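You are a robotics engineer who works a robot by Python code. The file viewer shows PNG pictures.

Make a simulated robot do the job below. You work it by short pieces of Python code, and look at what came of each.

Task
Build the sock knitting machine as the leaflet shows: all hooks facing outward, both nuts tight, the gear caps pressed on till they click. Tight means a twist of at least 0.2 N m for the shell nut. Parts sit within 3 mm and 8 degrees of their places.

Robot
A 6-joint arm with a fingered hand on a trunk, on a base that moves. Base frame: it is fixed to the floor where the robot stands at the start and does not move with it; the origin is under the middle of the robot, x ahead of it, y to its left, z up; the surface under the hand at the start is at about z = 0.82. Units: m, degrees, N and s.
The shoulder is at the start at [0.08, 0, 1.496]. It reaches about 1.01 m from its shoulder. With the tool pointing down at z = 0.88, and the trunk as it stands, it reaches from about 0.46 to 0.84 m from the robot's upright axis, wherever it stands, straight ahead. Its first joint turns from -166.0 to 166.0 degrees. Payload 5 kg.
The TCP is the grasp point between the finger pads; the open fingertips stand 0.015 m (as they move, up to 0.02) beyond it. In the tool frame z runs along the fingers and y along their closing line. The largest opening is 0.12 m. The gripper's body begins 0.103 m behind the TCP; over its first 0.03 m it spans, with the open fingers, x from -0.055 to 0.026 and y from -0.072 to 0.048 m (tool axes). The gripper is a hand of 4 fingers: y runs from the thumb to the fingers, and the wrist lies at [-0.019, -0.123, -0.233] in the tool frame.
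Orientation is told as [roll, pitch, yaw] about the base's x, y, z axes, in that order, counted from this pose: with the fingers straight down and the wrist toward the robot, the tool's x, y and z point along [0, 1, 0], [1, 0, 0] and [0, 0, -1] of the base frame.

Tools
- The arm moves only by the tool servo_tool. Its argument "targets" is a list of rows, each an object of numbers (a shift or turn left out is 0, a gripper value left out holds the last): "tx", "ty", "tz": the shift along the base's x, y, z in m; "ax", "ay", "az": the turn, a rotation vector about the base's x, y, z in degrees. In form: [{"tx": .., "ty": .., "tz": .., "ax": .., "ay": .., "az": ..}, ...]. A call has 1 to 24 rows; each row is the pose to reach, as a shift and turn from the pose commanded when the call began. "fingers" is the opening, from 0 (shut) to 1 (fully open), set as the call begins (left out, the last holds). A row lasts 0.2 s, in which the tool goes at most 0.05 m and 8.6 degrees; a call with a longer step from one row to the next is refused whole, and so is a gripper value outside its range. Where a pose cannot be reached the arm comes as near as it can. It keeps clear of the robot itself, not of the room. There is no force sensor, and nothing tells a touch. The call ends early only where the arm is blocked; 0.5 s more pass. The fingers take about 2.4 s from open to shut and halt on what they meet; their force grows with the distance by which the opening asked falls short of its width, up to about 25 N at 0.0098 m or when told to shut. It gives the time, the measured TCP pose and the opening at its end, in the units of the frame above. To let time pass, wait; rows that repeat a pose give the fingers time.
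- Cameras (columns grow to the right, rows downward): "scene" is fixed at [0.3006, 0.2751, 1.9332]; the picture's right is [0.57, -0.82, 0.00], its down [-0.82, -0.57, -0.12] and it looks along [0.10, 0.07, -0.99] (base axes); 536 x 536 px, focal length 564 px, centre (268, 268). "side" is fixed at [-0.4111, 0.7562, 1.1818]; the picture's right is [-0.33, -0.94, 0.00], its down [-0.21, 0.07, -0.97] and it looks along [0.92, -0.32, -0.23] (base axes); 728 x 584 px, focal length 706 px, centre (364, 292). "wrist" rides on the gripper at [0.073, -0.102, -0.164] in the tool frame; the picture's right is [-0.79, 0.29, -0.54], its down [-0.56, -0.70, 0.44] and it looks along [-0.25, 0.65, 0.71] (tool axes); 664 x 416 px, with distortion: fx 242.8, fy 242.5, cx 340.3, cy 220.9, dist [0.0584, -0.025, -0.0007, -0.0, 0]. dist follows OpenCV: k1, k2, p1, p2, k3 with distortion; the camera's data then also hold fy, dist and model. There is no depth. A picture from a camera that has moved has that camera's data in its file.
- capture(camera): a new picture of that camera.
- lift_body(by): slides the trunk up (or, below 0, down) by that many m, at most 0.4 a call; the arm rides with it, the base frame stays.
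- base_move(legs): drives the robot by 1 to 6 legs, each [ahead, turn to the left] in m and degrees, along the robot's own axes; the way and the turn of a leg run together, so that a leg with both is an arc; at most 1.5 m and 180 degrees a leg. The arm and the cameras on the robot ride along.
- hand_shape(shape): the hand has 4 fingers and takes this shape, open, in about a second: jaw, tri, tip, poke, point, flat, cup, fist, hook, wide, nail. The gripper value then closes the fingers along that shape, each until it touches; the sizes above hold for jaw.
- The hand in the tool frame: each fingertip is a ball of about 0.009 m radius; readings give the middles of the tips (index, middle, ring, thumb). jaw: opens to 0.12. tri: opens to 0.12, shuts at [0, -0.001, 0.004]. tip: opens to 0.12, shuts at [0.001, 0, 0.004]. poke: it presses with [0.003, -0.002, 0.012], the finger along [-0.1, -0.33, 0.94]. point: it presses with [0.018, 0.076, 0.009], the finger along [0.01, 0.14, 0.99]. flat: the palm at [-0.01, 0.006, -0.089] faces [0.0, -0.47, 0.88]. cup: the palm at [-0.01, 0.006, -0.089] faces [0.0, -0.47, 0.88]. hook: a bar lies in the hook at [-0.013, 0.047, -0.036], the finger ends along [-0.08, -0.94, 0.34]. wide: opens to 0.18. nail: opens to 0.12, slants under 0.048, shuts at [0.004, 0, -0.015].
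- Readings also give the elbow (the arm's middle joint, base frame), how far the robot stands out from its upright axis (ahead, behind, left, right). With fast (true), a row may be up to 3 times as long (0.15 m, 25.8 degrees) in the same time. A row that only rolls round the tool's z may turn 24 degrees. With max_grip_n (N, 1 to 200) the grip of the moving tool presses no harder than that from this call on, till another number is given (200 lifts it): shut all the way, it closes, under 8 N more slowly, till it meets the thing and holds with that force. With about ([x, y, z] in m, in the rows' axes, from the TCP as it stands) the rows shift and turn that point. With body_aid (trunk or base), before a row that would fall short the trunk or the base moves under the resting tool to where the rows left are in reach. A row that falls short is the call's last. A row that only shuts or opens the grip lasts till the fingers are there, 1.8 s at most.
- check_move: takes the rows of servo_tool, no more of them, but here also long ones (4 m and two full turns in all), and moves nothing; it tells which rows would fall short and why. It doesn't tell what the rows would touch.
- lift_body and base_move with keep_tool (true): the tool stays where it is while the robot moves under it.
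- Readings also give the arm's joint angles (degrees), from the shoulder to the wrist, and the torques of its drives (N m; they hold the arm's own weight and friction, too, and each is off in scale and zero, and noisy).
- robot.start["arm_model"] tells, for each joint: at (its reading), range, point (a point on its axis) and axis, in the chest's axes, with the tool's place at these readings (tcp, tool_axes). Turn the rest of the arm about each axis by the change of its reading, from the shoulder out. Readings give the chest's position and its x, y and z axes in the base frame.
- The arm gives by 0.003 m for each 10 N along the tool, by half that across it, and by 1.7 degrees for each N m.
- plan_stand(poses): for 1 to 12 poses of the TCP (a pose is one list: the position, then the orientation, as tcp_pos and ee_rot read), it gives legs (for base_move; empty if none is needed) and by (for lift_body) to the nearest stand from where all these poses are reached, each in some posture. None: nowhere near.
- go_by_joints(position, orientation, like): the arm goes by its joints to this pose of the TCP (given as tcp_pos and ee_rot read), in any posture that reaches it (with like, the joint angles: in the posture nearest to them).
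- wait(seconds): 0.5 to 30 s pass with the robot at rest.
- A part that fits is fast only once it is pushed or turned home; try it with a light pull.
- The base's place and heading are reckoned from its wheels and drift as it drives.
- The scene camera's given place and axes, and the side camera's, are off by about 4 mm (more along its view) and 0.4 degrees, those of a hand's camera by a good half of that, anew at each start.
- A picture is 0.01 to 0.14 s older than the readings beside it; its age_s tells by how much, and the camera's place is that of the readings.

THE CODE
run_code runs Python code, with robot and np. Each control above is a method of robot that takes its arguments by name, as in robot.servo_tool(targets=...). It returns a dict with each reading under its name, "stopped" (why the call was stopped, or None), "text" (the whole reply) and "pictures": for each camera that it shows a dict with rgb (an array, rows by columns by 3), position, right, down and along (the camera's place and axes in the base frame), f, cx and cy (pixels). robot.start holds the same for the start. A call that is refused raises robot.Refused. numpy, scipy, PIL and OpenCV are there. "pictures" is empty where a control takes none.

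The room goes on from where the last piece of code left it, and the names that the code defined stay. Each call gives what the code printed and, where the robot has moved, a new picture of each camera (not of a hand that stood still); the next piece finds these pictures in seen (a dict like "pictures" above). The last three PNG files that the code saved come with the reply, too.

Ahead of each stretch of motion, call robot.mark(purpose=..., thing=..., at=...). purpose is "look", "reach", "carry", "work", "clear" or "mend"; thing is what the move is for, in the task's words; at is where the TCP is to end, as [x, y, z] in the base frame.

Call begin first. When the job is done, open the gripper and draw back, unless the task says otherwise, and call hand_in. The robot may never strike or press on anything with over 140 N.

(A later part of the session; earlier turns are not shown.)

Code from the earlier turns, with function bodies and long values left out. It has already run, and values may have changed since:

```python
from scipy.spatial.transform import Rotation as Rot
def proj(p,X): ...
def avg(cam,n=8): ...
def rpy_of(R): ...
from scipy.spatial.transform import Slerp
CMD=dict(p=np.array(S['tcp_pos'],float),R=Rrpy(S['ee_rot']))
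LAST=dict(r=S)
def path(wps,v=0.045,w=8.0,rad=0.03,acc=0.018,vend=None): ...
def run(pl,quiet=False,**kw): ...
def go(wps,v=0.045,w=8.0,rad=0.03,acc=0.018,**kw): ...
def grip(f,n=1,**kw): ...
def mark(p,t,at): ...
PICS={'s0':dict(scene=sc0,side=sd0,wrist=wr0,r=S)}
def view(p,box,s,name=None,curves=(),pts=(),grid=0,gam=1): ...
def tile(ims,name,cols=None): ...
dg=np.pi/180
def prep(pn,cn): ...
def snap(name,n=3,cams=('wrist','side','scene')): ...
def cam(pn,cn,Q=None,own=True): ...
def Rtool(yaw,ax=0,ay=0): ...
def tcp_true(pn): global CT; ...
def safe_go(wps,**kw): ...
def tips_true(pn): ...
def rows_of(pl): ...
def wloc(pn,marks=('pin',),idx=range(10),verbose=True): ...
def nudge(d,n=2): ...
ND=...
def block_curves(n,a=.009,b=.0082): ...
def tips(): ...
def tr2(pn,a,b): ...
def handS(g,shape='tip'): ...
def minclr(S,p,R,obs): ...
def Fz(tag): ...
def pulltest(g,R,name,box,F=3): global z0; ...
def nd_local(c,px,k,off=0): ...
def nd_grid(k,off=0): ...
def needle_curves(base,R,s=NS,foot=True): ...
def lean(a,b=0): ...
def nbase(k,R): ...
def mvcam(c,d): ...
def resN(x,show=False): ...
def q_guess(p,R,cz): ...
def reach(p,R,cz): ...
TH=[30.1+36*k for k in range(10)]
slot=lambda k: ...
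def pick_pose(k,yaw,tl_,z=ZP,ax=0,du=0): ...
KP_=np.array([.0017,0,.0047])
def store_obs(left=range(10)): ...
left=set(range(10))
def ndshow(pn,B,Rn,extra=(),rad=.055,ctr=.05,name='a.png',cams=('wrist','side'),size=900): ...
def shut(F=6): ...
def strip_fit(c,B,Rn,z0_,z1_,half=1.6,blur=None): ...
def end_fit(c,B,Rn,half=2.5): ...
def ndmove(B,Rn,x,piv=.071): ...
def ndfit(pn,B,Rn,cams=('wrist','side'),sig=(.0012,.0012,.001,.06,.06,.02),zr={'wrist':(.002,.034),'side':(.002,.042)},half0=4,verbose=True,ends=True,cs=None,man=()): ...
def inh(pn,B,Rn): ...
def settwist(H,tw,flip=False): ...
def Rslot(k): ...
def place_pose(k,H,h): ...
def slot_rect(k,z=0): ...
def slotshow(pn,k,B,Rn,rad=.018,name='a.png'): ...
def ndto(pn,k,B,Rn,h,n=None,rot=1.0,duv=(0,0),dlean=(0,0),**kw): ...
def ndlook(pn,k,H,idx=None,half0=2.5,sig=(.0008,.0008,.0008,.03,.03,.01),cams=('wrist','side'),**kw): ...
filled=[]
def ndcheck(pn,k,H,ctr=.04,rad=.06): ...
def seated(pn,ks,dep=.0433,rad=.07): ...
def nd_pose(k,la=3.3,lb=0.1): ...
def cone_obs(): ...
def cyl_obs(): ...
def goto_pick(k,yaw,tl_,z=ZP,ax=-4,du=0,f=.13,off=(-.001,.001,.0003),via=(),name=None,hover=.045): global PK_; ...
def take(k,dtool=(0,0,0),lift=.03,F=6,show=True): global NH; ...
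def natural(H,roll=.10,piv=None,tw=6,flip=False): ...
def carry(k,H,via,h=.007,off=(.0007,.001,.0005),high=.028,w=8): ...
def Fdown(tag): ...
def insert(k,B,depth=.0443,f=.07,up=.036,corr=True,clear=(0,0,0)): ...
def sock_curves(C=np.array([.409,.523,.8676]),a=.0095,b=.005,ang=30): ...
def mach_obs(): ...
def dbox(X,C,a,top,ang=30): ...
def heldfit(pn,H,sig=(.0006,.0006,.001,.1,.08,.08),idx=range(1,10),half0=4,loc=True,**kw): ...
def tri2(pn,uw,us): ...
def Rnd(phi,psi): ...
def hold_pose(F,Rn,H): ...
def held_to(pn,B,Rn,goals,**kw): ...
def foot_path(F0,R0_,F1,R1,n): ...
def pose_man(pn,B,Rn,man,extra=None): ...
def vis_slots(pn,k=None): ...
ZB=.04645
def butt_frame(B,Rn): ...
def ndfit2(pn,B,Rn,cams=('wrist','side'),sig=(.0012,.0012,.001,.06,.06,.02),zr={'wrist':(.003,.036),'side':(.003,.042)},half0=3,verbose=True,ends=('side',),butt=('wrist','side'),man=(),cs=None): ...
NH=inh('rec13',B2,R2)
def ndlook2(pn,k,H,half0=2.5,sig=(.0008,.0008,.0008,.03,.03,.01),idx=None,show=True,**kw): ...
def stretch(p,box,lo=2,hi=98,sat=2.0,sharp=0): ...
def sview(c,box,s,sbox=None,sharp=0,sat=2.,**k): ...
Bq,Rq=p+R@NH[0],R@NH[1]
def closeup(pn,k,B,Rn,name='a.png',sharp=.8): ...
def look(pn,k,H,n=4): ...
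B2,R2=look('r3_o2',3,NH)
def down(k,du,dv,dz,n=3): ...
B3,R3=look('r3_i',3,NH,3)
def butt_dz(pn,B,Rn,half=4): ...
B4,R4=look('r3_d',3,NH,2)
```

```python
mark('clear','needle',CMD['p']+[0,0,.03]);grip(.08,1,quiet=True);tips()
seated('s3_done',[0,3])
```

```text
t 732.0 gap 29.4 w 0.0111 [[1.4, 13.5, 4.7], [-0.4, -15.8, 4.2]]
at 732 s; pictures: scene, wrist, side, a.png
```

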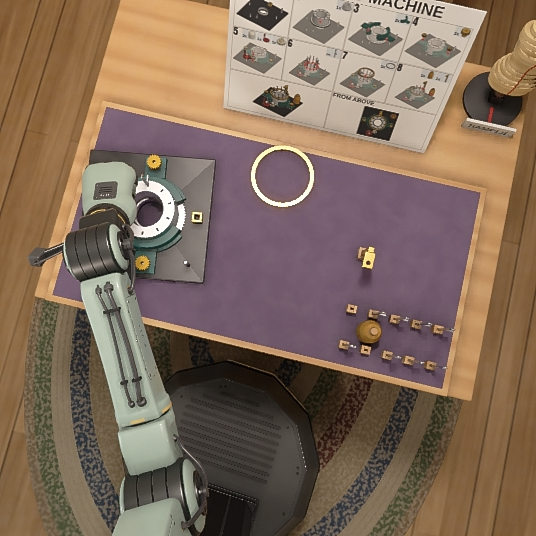

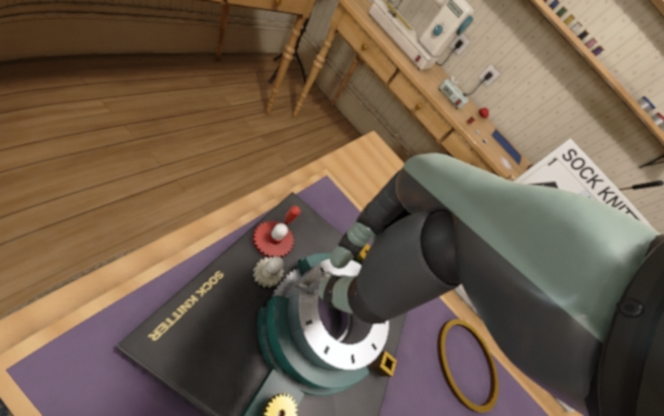

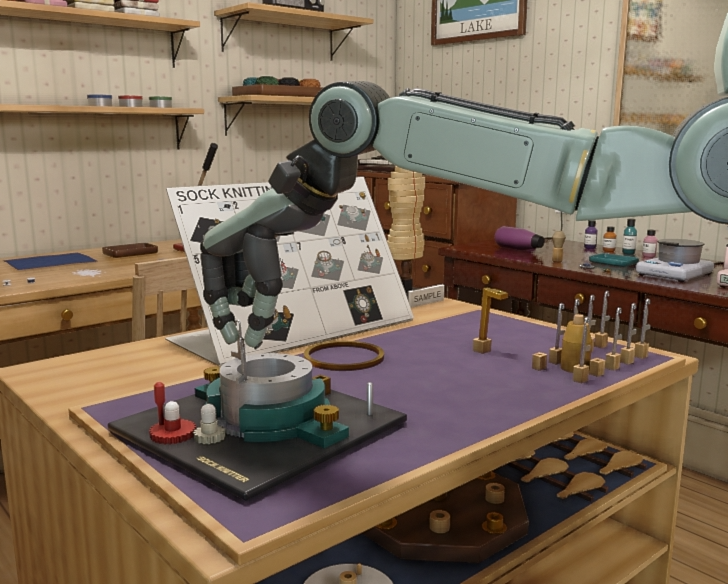

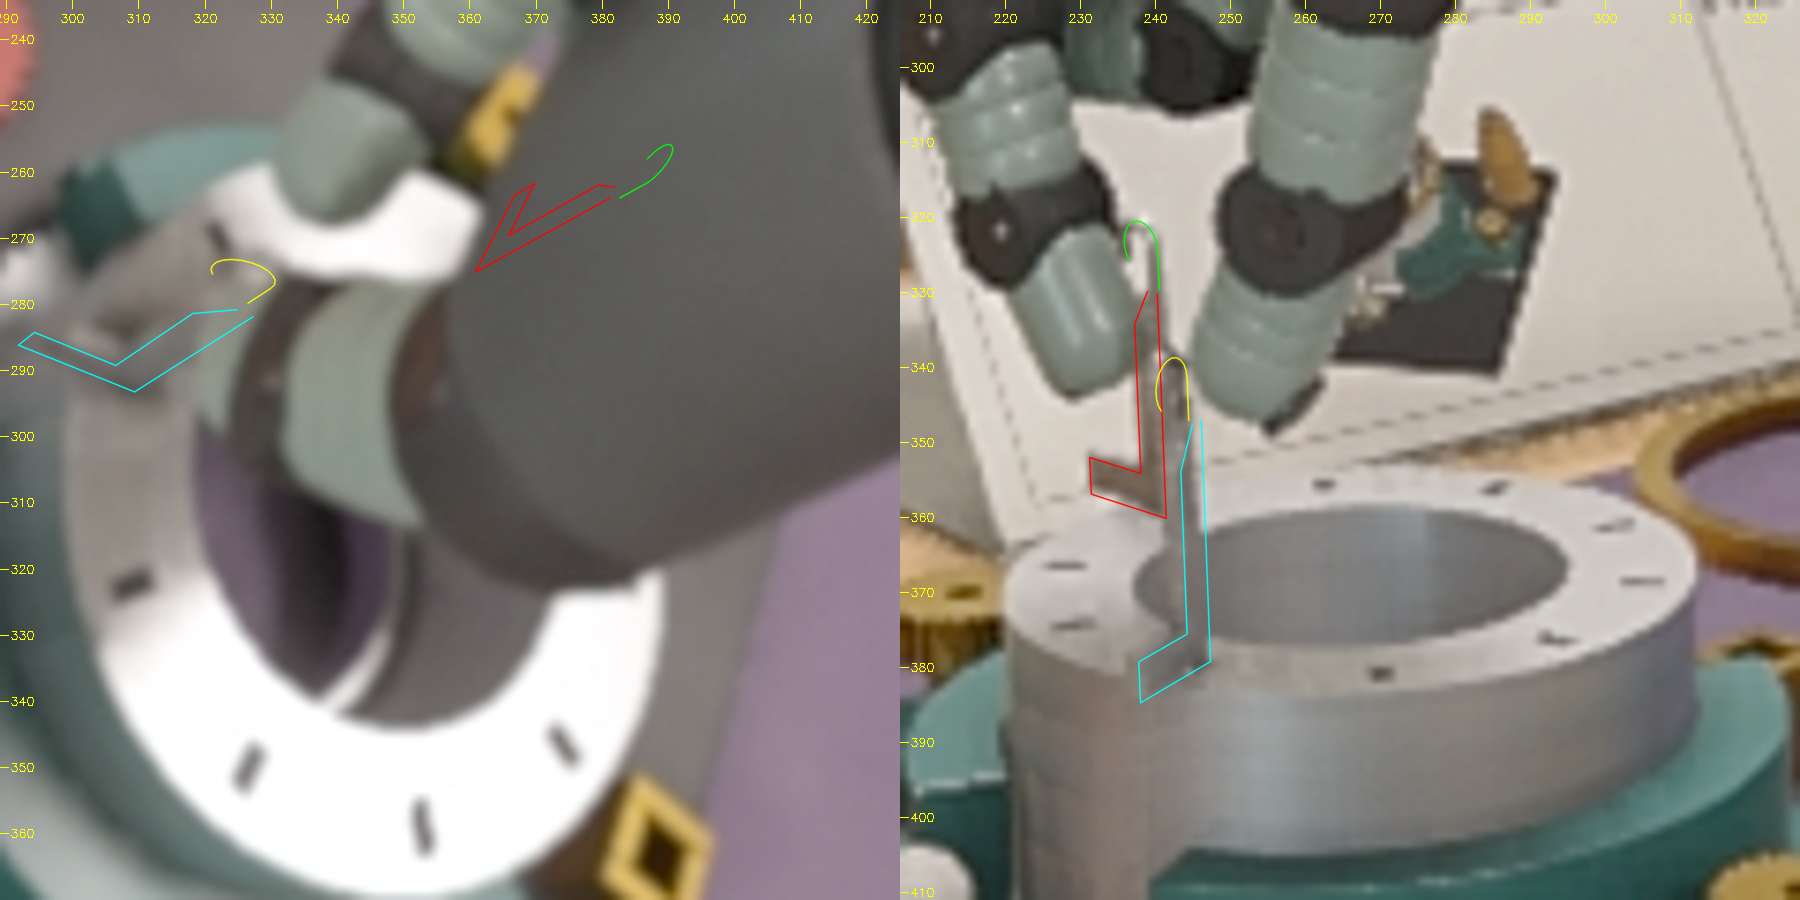

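```python
filled.append(3)
print('picks (margin, dist, clearance)')
for k in sorted(left):
    o=[]
    for yaw,tl_ in((19,-12),(19,0),(19,12),(19,24),(205,12),(205,18),(205,25)):
        p,R=pick_pose(k,yaw,tl_,.907,-3);m,q,d=reach(p,R,1.558);m2,_,d2=reach(p+[0,0,.1],R,1.558)
        c=minclr(handS(19+12),p,R,store_obs(left-{k}));o.append('%d/%d: %d,%d %.3f %s%d'%(yaw,tl_,m,m2,d,c[0],c[1]))
    print(k,' | '.join(o))
print('places at 26 mm deep / 35 mm over')
for k in(1,2,4,5,6,7,8,9):
    o=[]
    for fl,tl_ in((0,-12),(0,0),(0,12),(0,24),(1,0),(1,18),(1,25)):
        R=Rtool(TH[k]+(84 if not fl else -96),-3,tl_);p=slot(k)+[0,0,.074-.026]-R@KP_;m,q,d=reach(p,R,1.558);m2,_,d2=reach(p+[0,0,.06],R,1.558)
        o.append('%s%d: %d,%d %.3f'%('nf'[fl],tl_,m,m2,d))
    print(k,round(TH[k]),' | '.join(o))
```

```text
picks (margin, dist, clearance)
1 19/-12: 45,30 0.537 core-4 | 19/0: 49,34 0.556 cone2-3 | 19/12: 41,28 0.585 cone2-3 | 19/24: 35,23 0.623 cone2-3 | 205/12: -1,-17 0.700 core-2 | 205/18: 0,-15 0.699 core-2 | 205/25: 1,-13 0.702 core-3
2 19/-12: 49,34 0.554 cone223 | 19/0: 48,33 0.576 hk324 | 19/12: 40,27 0.608 hk314 | 19/24: 34,22 0.647 hk34 | 205/12: 2,-13 0.711 hk111 | 205/18: 3,-12 0.709 hk17 | 205/25: 4,-10 0.710 hk12
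3 19/-12: 54,38 0.574 hk226 | 19/0: 46,32 0.599 hk424 | 19/12: 39,26 0.633 hk414 | 19/24: 34,22 0.673 hk44 | 205/12: 6,-10 0.724 hk211 | 205/18: 7,-8 0.721 hk27 | 205/25: 7,-6 0.720 hk22
4 19/-12: 55,40 0.596 hk326 | 19/0: 46,32 0.623 hk924 | 19/12: 39,26 0.659 hk923 | 19/24: 35,22 0.701 hk922 | 205/12: 12,-6 0.739 hk311 | 205/18: 12,-4 0.735 hk37 | 205/25: 9,-2 0.733 hk32
5 19/-12: 35,19 0.491 cone218 | 19/0: 39,23 0.507 cone218 | 19/12: 38,25 0.536 cone217 | 19/24: 30,19 0.574 core12 | 205/12: -8,-23 0.640 cone220 | 205/18: -7,-21 0.641 cone220 | 205/25: -5,-19 0.645 cone220
7 19/-12: 42,27 0.525 hk222 | 19/0: 43,28 0.548 hk222 | 19/12: 34,21 0.581 hk814 | 19/24: 27,16 0.622 hk84 | 205/12: -2,-16 0.661 cone223 | 205/18: -1,-14 0.658 cone222 | 205/25: 0,-12 0.660 hk516
8 19/-12: 47,32 0.546 hk322 | 19/0: 41,27 0.572 hk322 | 19/12: 33,20 0.607 hk914 | 19/24: 27,15 0.650 hk94 | 205/12: 0,-13 0.675 hk711 | 205/18: 2,-11 0.671 hk77 | 205/25: 4,-8 0.671 hk72
9 19/-12: 50,35 0.569 hk422 | 19/0: 40,27 0.597 hk422 | 19/12: 33,20 0.635 hk422 | 19/24: 28,16 0.678 hk422 | 205/12: 4,-9 0.691 hk811 | 205/18: 6,-7 0.686 hk87 | 205/25: 8,-4 0.684 hk82
places at 26 mm deep / 35 mm over
1 66 n-12: 20,12 0.704 | n0: 21,9 0.742 | n12: -99,-99 0.785 | n24: -99,-99 0.831 | f0: 21,13 0.662 | f18: 33,25 0.616 | f25: 39,31 0.605
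2 102 n-12: 15,0 0.750 | n0: -99,5 0.775 | n12: -99,-99 0.806 | n24: -99,-99 0.842 | f0: 38,30 0.592 | f18: 51,42 0.562 | f25: 50,41 0.558
4 174 n-12: 0,-15 0.744 | n0: -3,-15 0.728 | n12: -3,-13 0.721 | n24: -1,-11 0.722 | f0: 44,35 0.552 | f18: 36,28 0.600 | f25: 33,26 0.623
5 210 n-12: -4,-13 0.694 | n0: -1,-9 0.660 | n12: 3,-4 0.636 | n24: 8,1 0.622 | f0: 23,16 0.604 | f18: 15,8 0.671 | f25: 14,6 0.700
6 246 n-12: 9,2 0.628 | n0: 16,9 0.589 | n12: 25,18 0.559 | n24: 37,29 0.541 | f0: 6,-1 0.675 | f18: 7,-4 0.738 | f25: -99,-2 0.765
7 282 n-12: 33,25 0.571 | n0: 41,32 0.544 | n12: 43,34 0.527 | n24: 42,33 0.524 | f0: 2,-10 0.737 | f18: -99,0 0.780 | f25: -99,-99 0.800
8 318 n-12: 48,40 0.551 | n0: 48,40 0.551 | n12: 51,42 0.561 | n24: 51,43 0.582 | f0: -99,-5 0.771 | f18: -99,-99 0.784 | f25: -99,-99 0.794
9 354 n-12: 51,42 0.579 | n0: 43,35 0.605 | n12: 38,30 0.640 | n24: 33,26 0.680 | f0: -99,-3 0.767 | f18: 3,-3 0.751 | f25: -1,-1 0.750
at 732 s; pictures: none, as the robot has not moved
```

```python
def to_store(k,yaw,tl_,z=.907,ax=-3,du=0,f=.13,off=(-.001,.001,.0003),via=None,hover=.042,up=.034,w=8):
    global PK_
    p,R=pick_pose(k,yaw,tl_,z,ax,du);tg=p+np.array(off);PK_=(k,p,R)
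    sl=Slerp([0,1],Rot.from_matrix([CMD['R'],R]))
    if via is None: via=[(np.array([.43,.31,1.0]),sl(.62).as_matrix())]
    wps=[(CMD['p']+[0,0,up],CMD['R'],.02)]+list(via)+[(tg+[0,0,hover],R),(tg,R,.013)];pl=path(wps,rad=.03,w=w);ob={**store_obs(left-{k}),**cyl_obs()}
    cl=[minclr(handS(19+f*120),p_,R_,ob) for p_,R_ in pl];print(len(pl),'rows; least clearance',sorted(cl[3:],key=lambda x:x[1])[:2],'start',cl[:3],'end',cl[-1])
    return wps,tg
def pre_look(k,name=None):
    name=name or 'n%d_pre'%k;snap(name,3,('wrist','side'));prep(name,'wrist');B,Rn=nd_pose(k)
    T=tips_true(name);print('tips in needle frame',np.round((T[[0,3]]-B)@Rn*1e3,1).tolist());ndshow(name,B,Rn,extra=block_curves(ND[k],.0085,.00715)[:1],ctr=.055,rad=.05)
wps,tg=to_store(2,17,-12)
mark('reach','needle',tg);safe_go(wps,rad=.03,fingers=.13,max_grip_n=20);tips();pre_look(2)
```

```text
19 rows; least clearance [('cone2', 21), ('hk1', 25)] start [('h3', 8), ('h3', 26), ('h3', 39)] end ('cone2', 21)
t 736.2 tcp [0.4659, 0.0978, 0.9118] [-11.9, -3.0, 17.1] err mm [-2.5 -0.6 -0.4] deg [ 0.11  0.01 -0.21] w 0.0154 stop None
   q [37.8, -3.6, 0.0, 98.0, 18.2, -56.6, -46.2] tq [-0.67, 10.73, 0.91, 11.42, 0.63, 1.16, 0.31] chest [-0.0794, 0.1867, 1.5578]
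t 736.2 gap 34.7 w 0.0154 [[1.5, 16.8, 5.0], [0.0, -17.9, 4.2]]
tips in needle frame [[-0.3, 14.3, 74.5], [-1.7, -20.4, 73.7]]
at 736 s; pictures: scene, wrist, side, a.png
```

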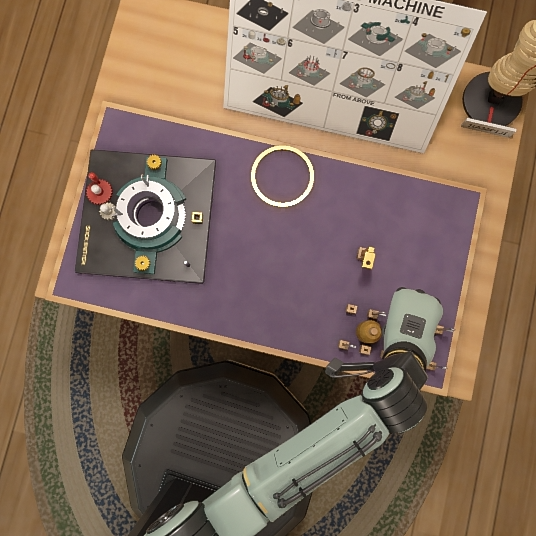

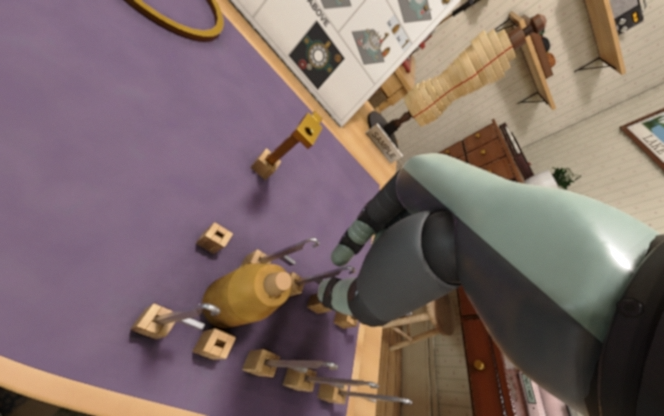

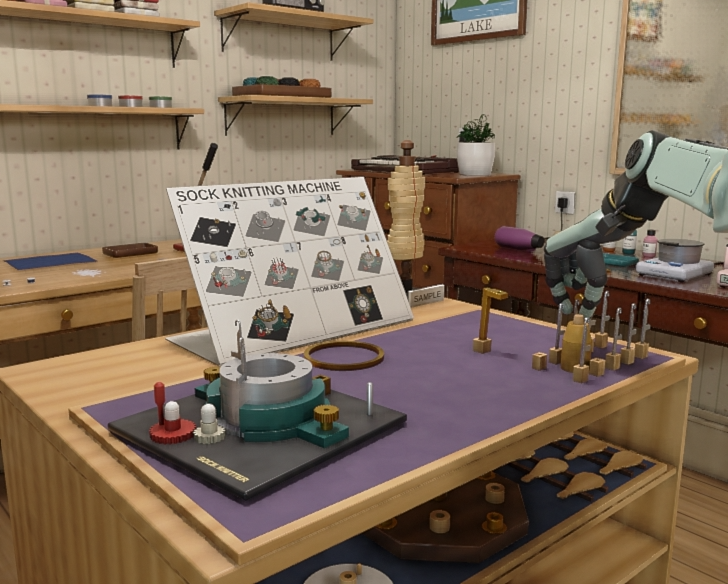

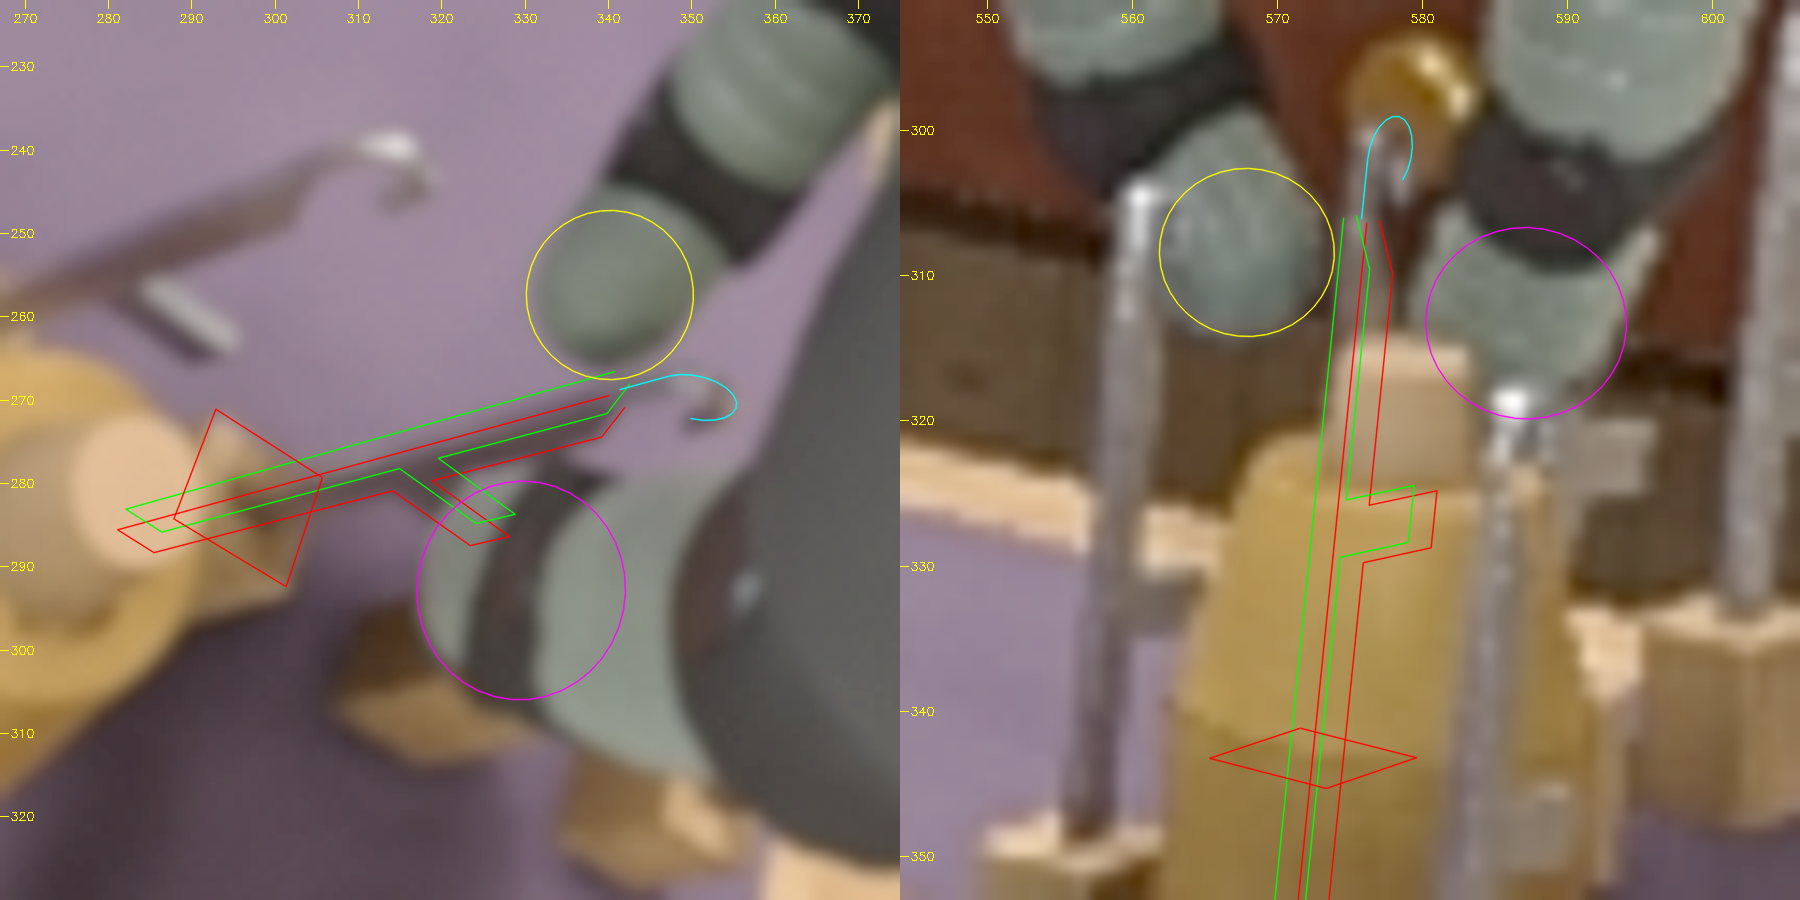

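```python
def needleS(H): return np.vstack([handS(20),[np.r_[H[0]+H[1][:,2]*z,.003] for z in np.arange(.003,.07,.006)],[np.r_[H[0]+H[1]@[.014,0,.046],.003]]])
def take2(k,ks,dtool,mid=(.44,.36,1.012),frac=.55,top=1.012,flip=False,vias=(),Rmid=None,F=8,w=8,dry=False):
    B,Rn=nd_pose(k);H=natural(((B-PK_[1])@PK_[2],PK_[2].T@Rn),roll=.05,tw=6,flip=flip)
    pp,Rp=place_pose(ks,H,.007);p0=CMD['p']+CMD['R']@np.array(dtool)*1e-3;sl=Slerp([0,1],Rot.from_matrix([CMD['R'],Rp]))
    p1=p0+Rn[:,2]*.03;Rm=sl(frac).as_matrix() if Rmid is None else Rmid
    wps=[(p1,CMD['R'],.01)]+(list(vias) or [(np.r_[p1[:2]+[.004,.004],top],CMD['R'],.03)])+[(np.array(mid),Rm)]
    sv=CMD['p'].copy();CMD['p']=p0;pl=path(wps,rad=.025,w=w);CMD['p']=sv
    ob={**store_obs(left-{k}),**cyl_obs()};ob.pop('blk%d'%k);cl=[minclr(needleS(H),p_,R_,ob) for p_,R_ in pl];print(len(pl),'rows',sorted(cl,key=lambda x:x[1])[:3],'place rpy',np.round(rpy_of(Rp)),np.round(reach(pp+[0,0,.03],Rp,1.558)[::2],2))
    kk=np.unique(np.linspace(0,len(pl)-1,min(24,len(pl))).round().astype(int));t=robot.check_move(targets=rows_of([pl[i] for i in kk]))['text']
    if 'every row' not in t: print(t);return None
    if dry: return H
    if np.any(dtool): run([(p0,CMD['R'])],quiet=True)
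    shut(F);mark('carry','needle',pp);run(pl);left.discard(k);return H
def midlook(pn,H,**kw):
    snap(pn,5,('wrist','side'));PICS[pn]['side']=avg('side',4);prep(pn,'wrist');p,R=tcp_true(pn)
    B,Rn=ndfit(pn,p+R@H[0],R@H[1],sig=(.002,.002,.002,.06,.06,.02),ends=False,verbose=False,half0=5)
    B,Rn=ndfit2(pn,B,Rn,sig=(.002,.002,.002,.05,.05,.03),ends=('wrist','side'),half0=2,**kw);H1=inh(pn,B,Rn);ndshow(pn,B,Rn);return H1
H0=take2(2,1,(-.5,3.6,0))
NH=midlook('n2_m',H0)
```

```text
17 rows [('hk1', 13), ('bt1', 20), ('bt1', 20)] place rpy [-15.  -3. 151.] [12.8   0.66]
t 738.4 gap 18.3 w 0.0 [[2.9, 9.2, 4.8], [-0.3, -8.7, 2.9]]
t 742.1 tcp [0.4393, 0.3585, 1.012] [-13.8, -3.7, 90.1] err mm [-0.7 -1.5  0. ] deg [-0.28  0.1  -0.56] w 0.0016 stop None
   q [15.9, 4.9, 0.0, 104.9, 40.3, -93.1, -84.5] tq [0.16, 13.4, 0.97, 9.52, 1.52, 0.41, 0.19] chest [-0.079, 0.1866, 1.5578]
fit [0.  0.9 0.4] [-0.8  0.   0.5] w6:0.3 w15:-0.0 w23:-1.5 w31:0.5 s6:0.2 s15:-0.1 s23:-1.2 s31:0.3 | butt w:0.2 | end w:0.0 s:0.4 | foot sd [0.42 0.3  0.56]
in hand: foot [20.3 -7.3 75.5] axis [-0.268  0.117 -0.956] hook [-0.955  0.102  0.28 ]
at 742 s; pictures: scene, wrist, side, a.png
```

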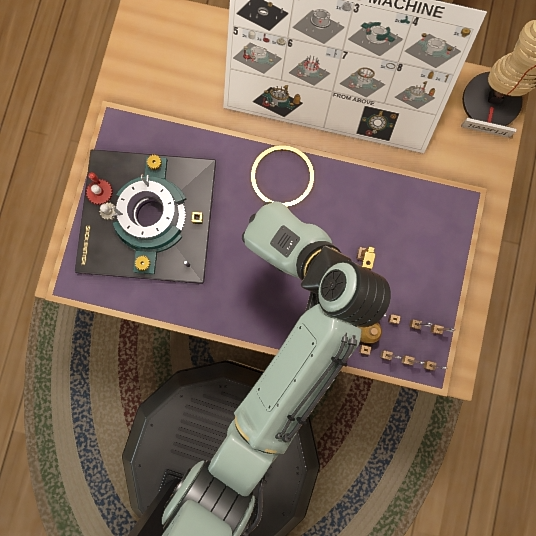

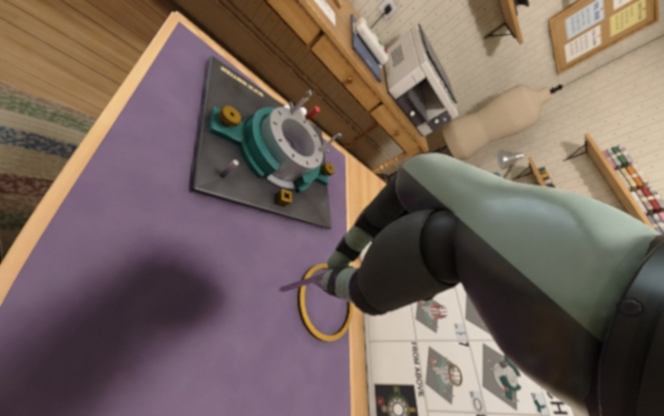

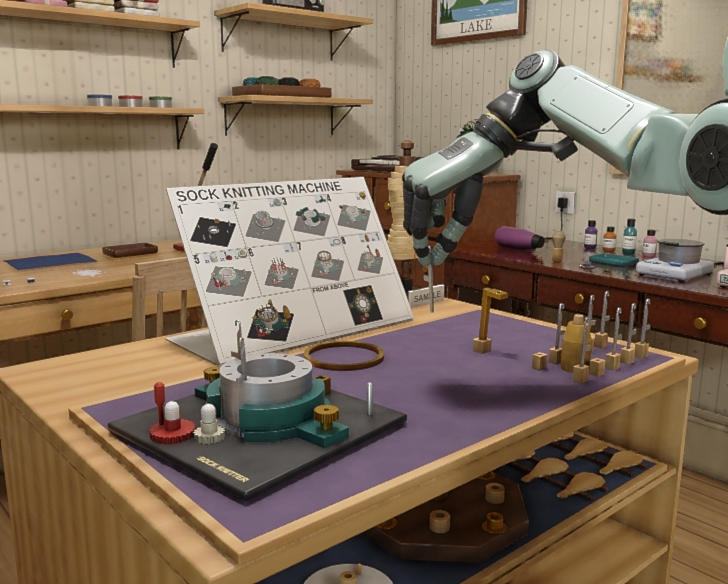

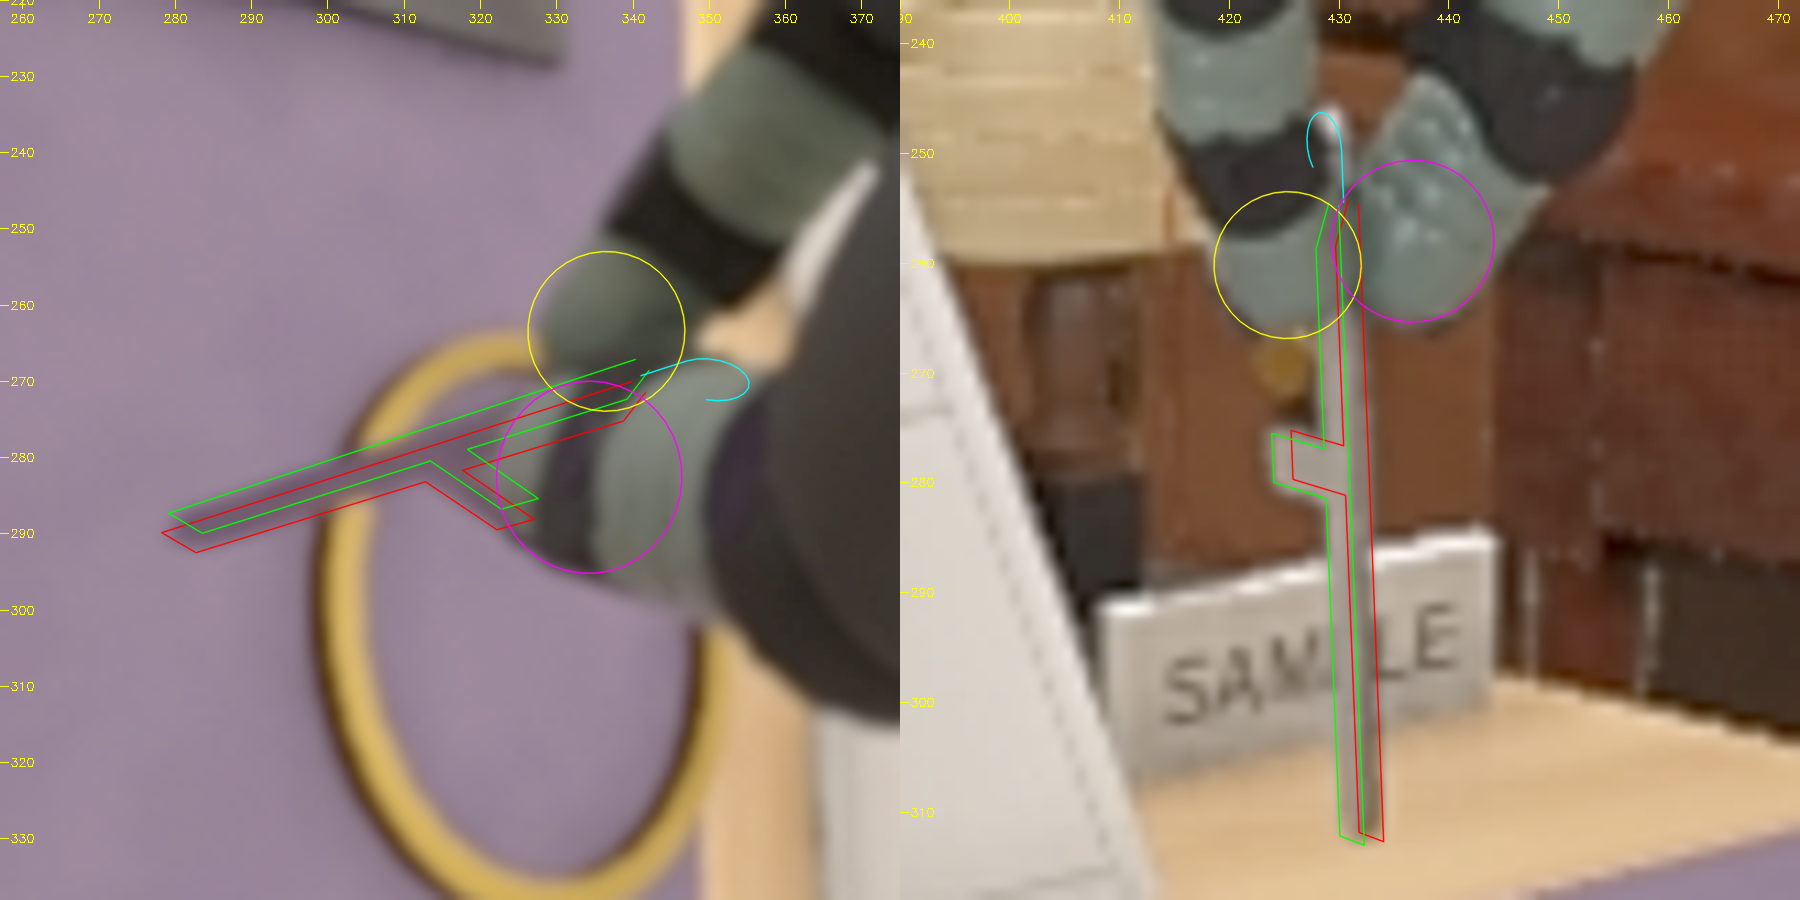

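```python
def to_slot(k,H,vias=(),h=.006,off=(.0007,.001,.001),high=.03,w=8,dry=False,appr=(0,0)):
    p,R=place_pose(k,H,h);tg=p+np.array(off);sl=Slerp([0,1],Rot.from_matrix([CMD['R'],R]))
    wps=[(np.array(v[0]),sl(v[1]).as_matrix()) for v in vias]+[(tg+[appr[0],appr[1],high],R),(tg,R,.012)];pl=path(wps,rad=.02,w=w)
    ob={**store_obs(left),**cyl_obs()};ob.pop('cyl');cl=[minclr(needleS(H),p_,R_,ob) for p_,R_ in pl];print('rpy',np.round(rpy_of(R),1),len(pl),'rows',cl[-9:],min(cl,key=lambda x:x[1]),np.round(reach(tg+[0,0,high],R,1.558)[::2],2))
    if dry or min(c[1] for c in cl)<6: print('not moved');return False
    mark('carry','needle',tg);safe_go(wps,rad=.02,w=w);return True
to_slot(1,NH,vias=[((.368,.575,1.012),.85)],appr=(-.003,-.004),high=.022)
B1,R1=look('n2_o',1,NH);closeup('n2_o',1,B1,R1)
```

```text
rpy [-15.7  -6.7 150.2] 12 rows [('h0', 156), ('h0', 125), ('s0', 93), ('s0', 64), ('h0', 40), ('s0', 21), ('s0', 22), ('s0', 22), ('s0', 23)] ('s0', 21) [14.    0.68]
t 745.0 tcp [0.3825, 0.6439, 0.9911] [-15.5, -6.6, 149.8] err mm [-0.8  0.9  0.3] deg [-0.19  0.   -0.38] w 0.0016 stop None
   q [-15.6, 31.5, 0.0, 60.7, 45.9, -98.3, -116.8] tq [-0.14, 22.16, 0.95, 9.71, 1.53, -0.3, 0.22] chest [-0.0787, 0.1873, 1.5578]
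true-cmd [-0.5 -1.5  0.3] t 745.0
foot-slot (u,v,z) [-0.54 -0.45  7.31] lean u,v [0.2 0.1] twist -0.4
at 745 s; pictures: scene, wrist, side, a.png
```

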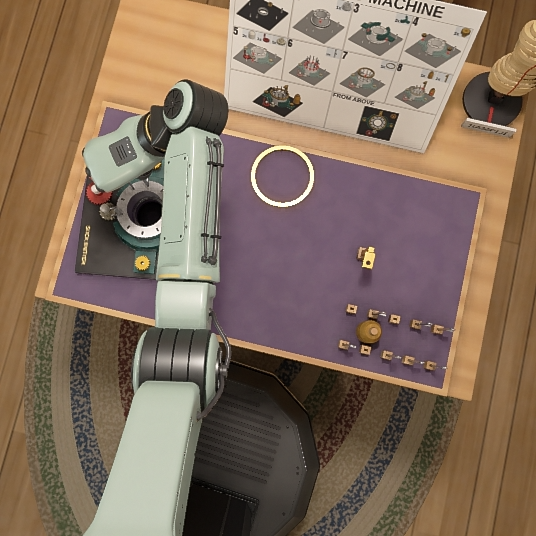

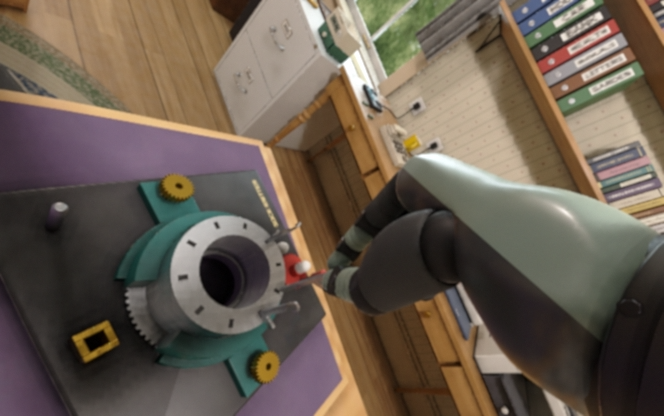

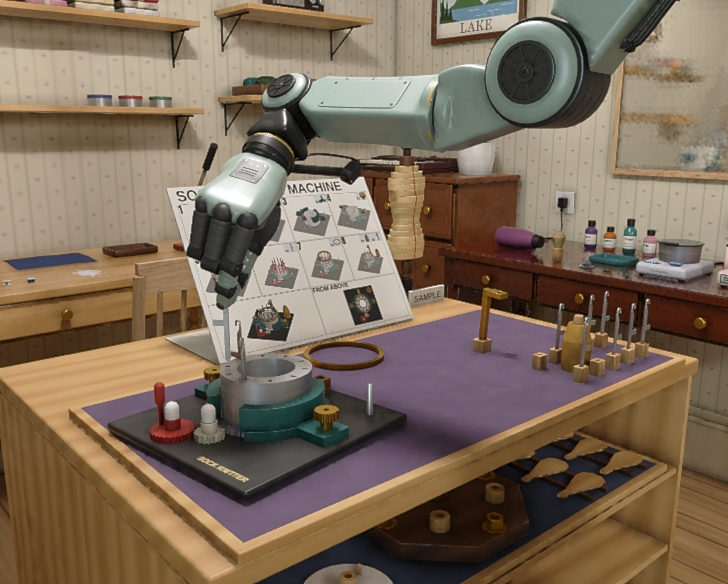

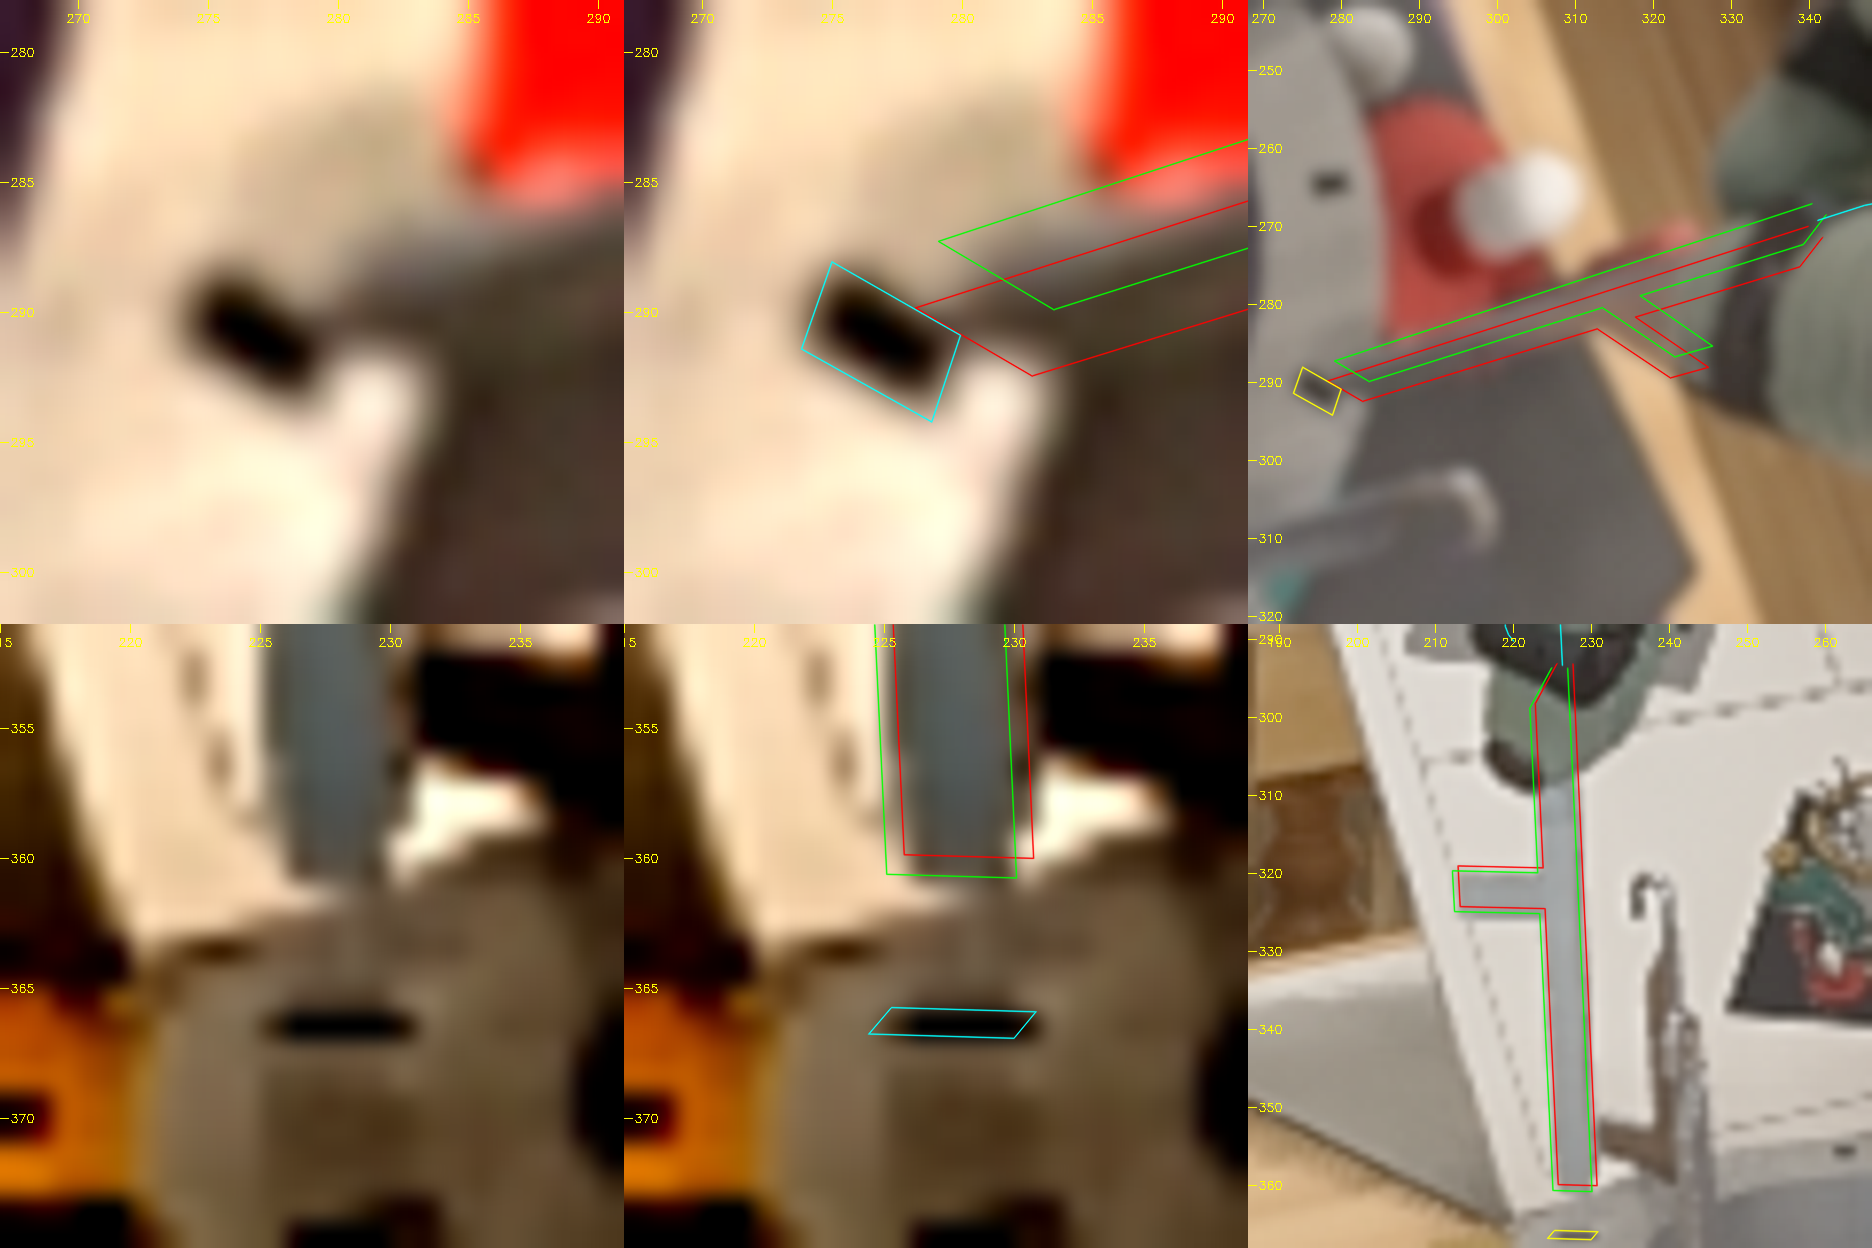

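```python
ndto('n2_o',1,B1,R1,.0018,duv=(-.2,0))
B2,R2=look('n2_o2',1,NH);closeup('n2_o2',1,B2,R2)
```

```text
true-cmd [-0.9 -2.  -0.1] t 745.9
foot-slot (u,v,z) [-0.82 -0.05  1.4 ] lean u,v [-0.   0.1] twist 0.1
at 746 s; pictures: scene, wrist, side, a.png
```

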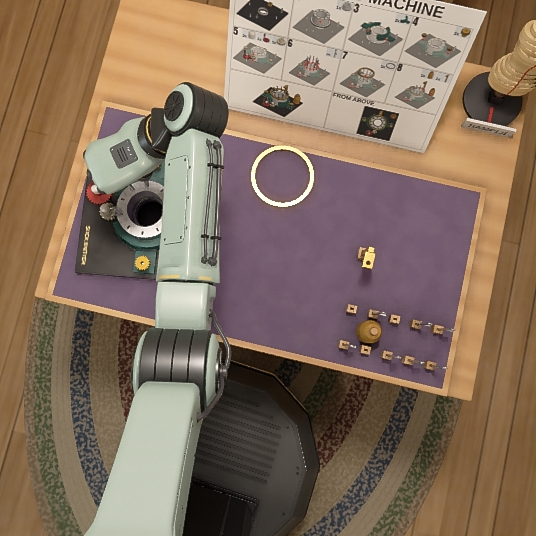

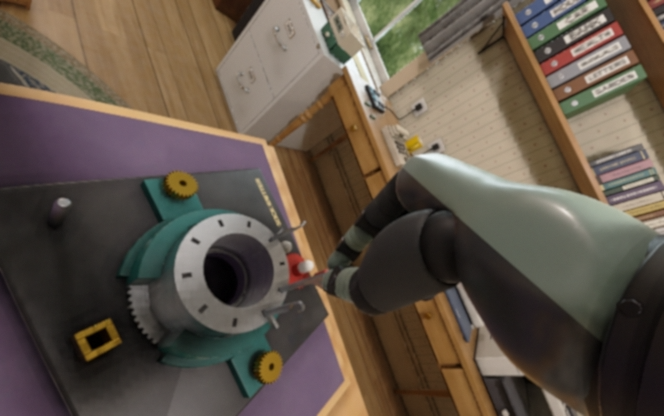

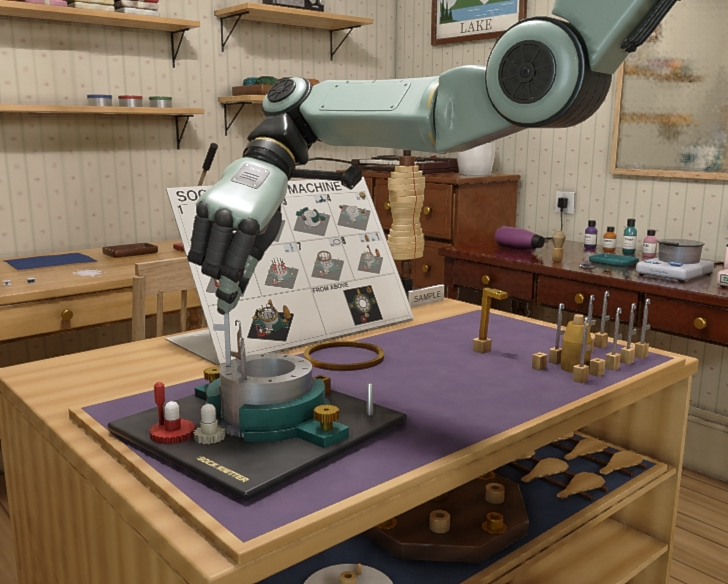

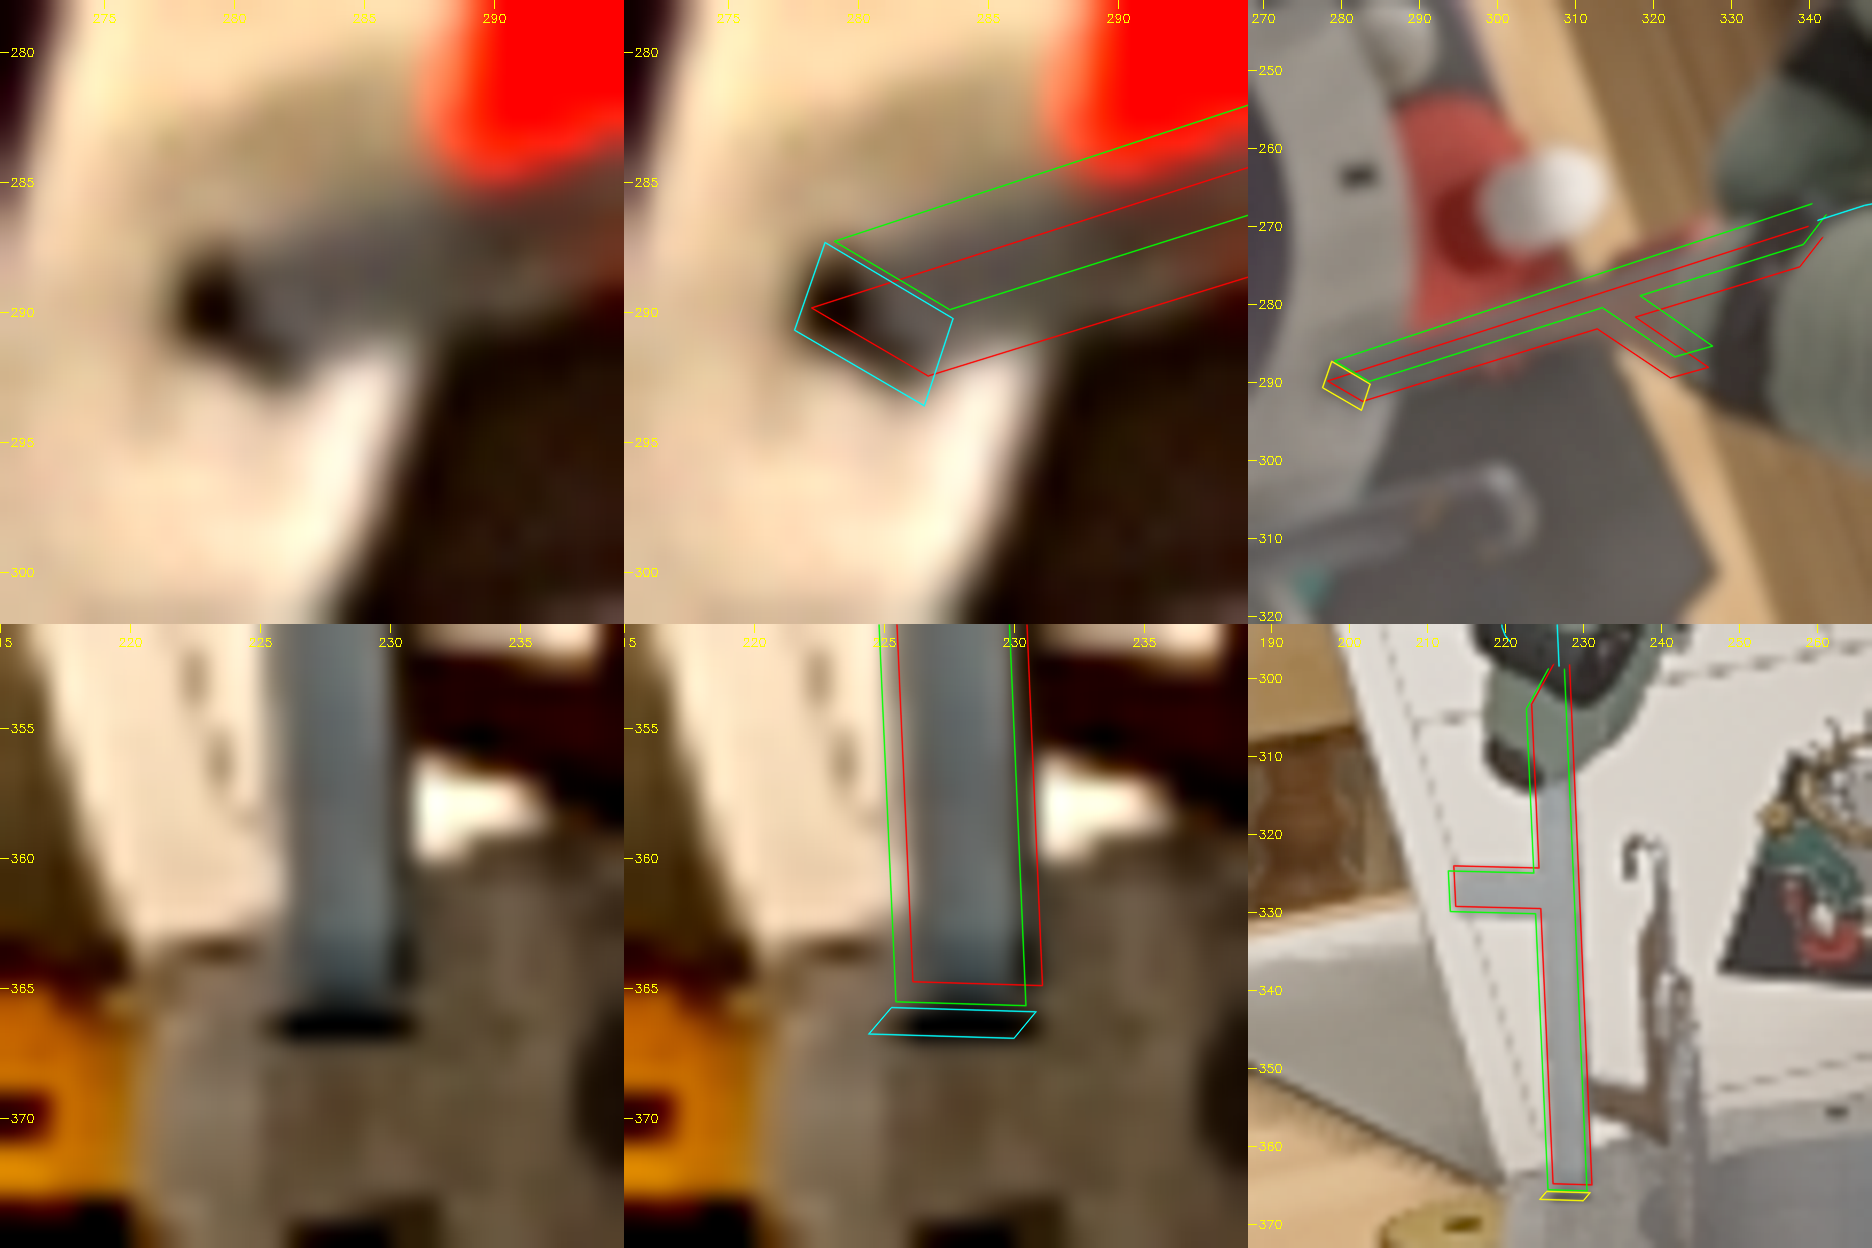

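```python
down(1,.5,0,5.5)
B3,R3=look('n2_i',1,NH,3);closeup('n2_i',1,B3,R3);print(butt_dz('n2_o2',B2,R2),butt_dz('n2_i',B3,R3))
```

```text
true-cmd [-0.4 -1.9 -0.3] t 746.8
foot-slot (u,v,z) [ 0.02 -0.48 -4.31] lean u,v [-0.1  0.1] twist 0.0
{'wrist': (np.float64(-5.8), np.float64(0.04), 104), 'side': (np.float64(-0.6), np.float64(0.06), 104)} {'wrist': (np.float64(-3.4), np.float64(0.14), 19), 'side': (np.float64(-1.0), np.float64(0.05), 84)}
at 747 s; pictures: scene, wrist, side, a.png
```

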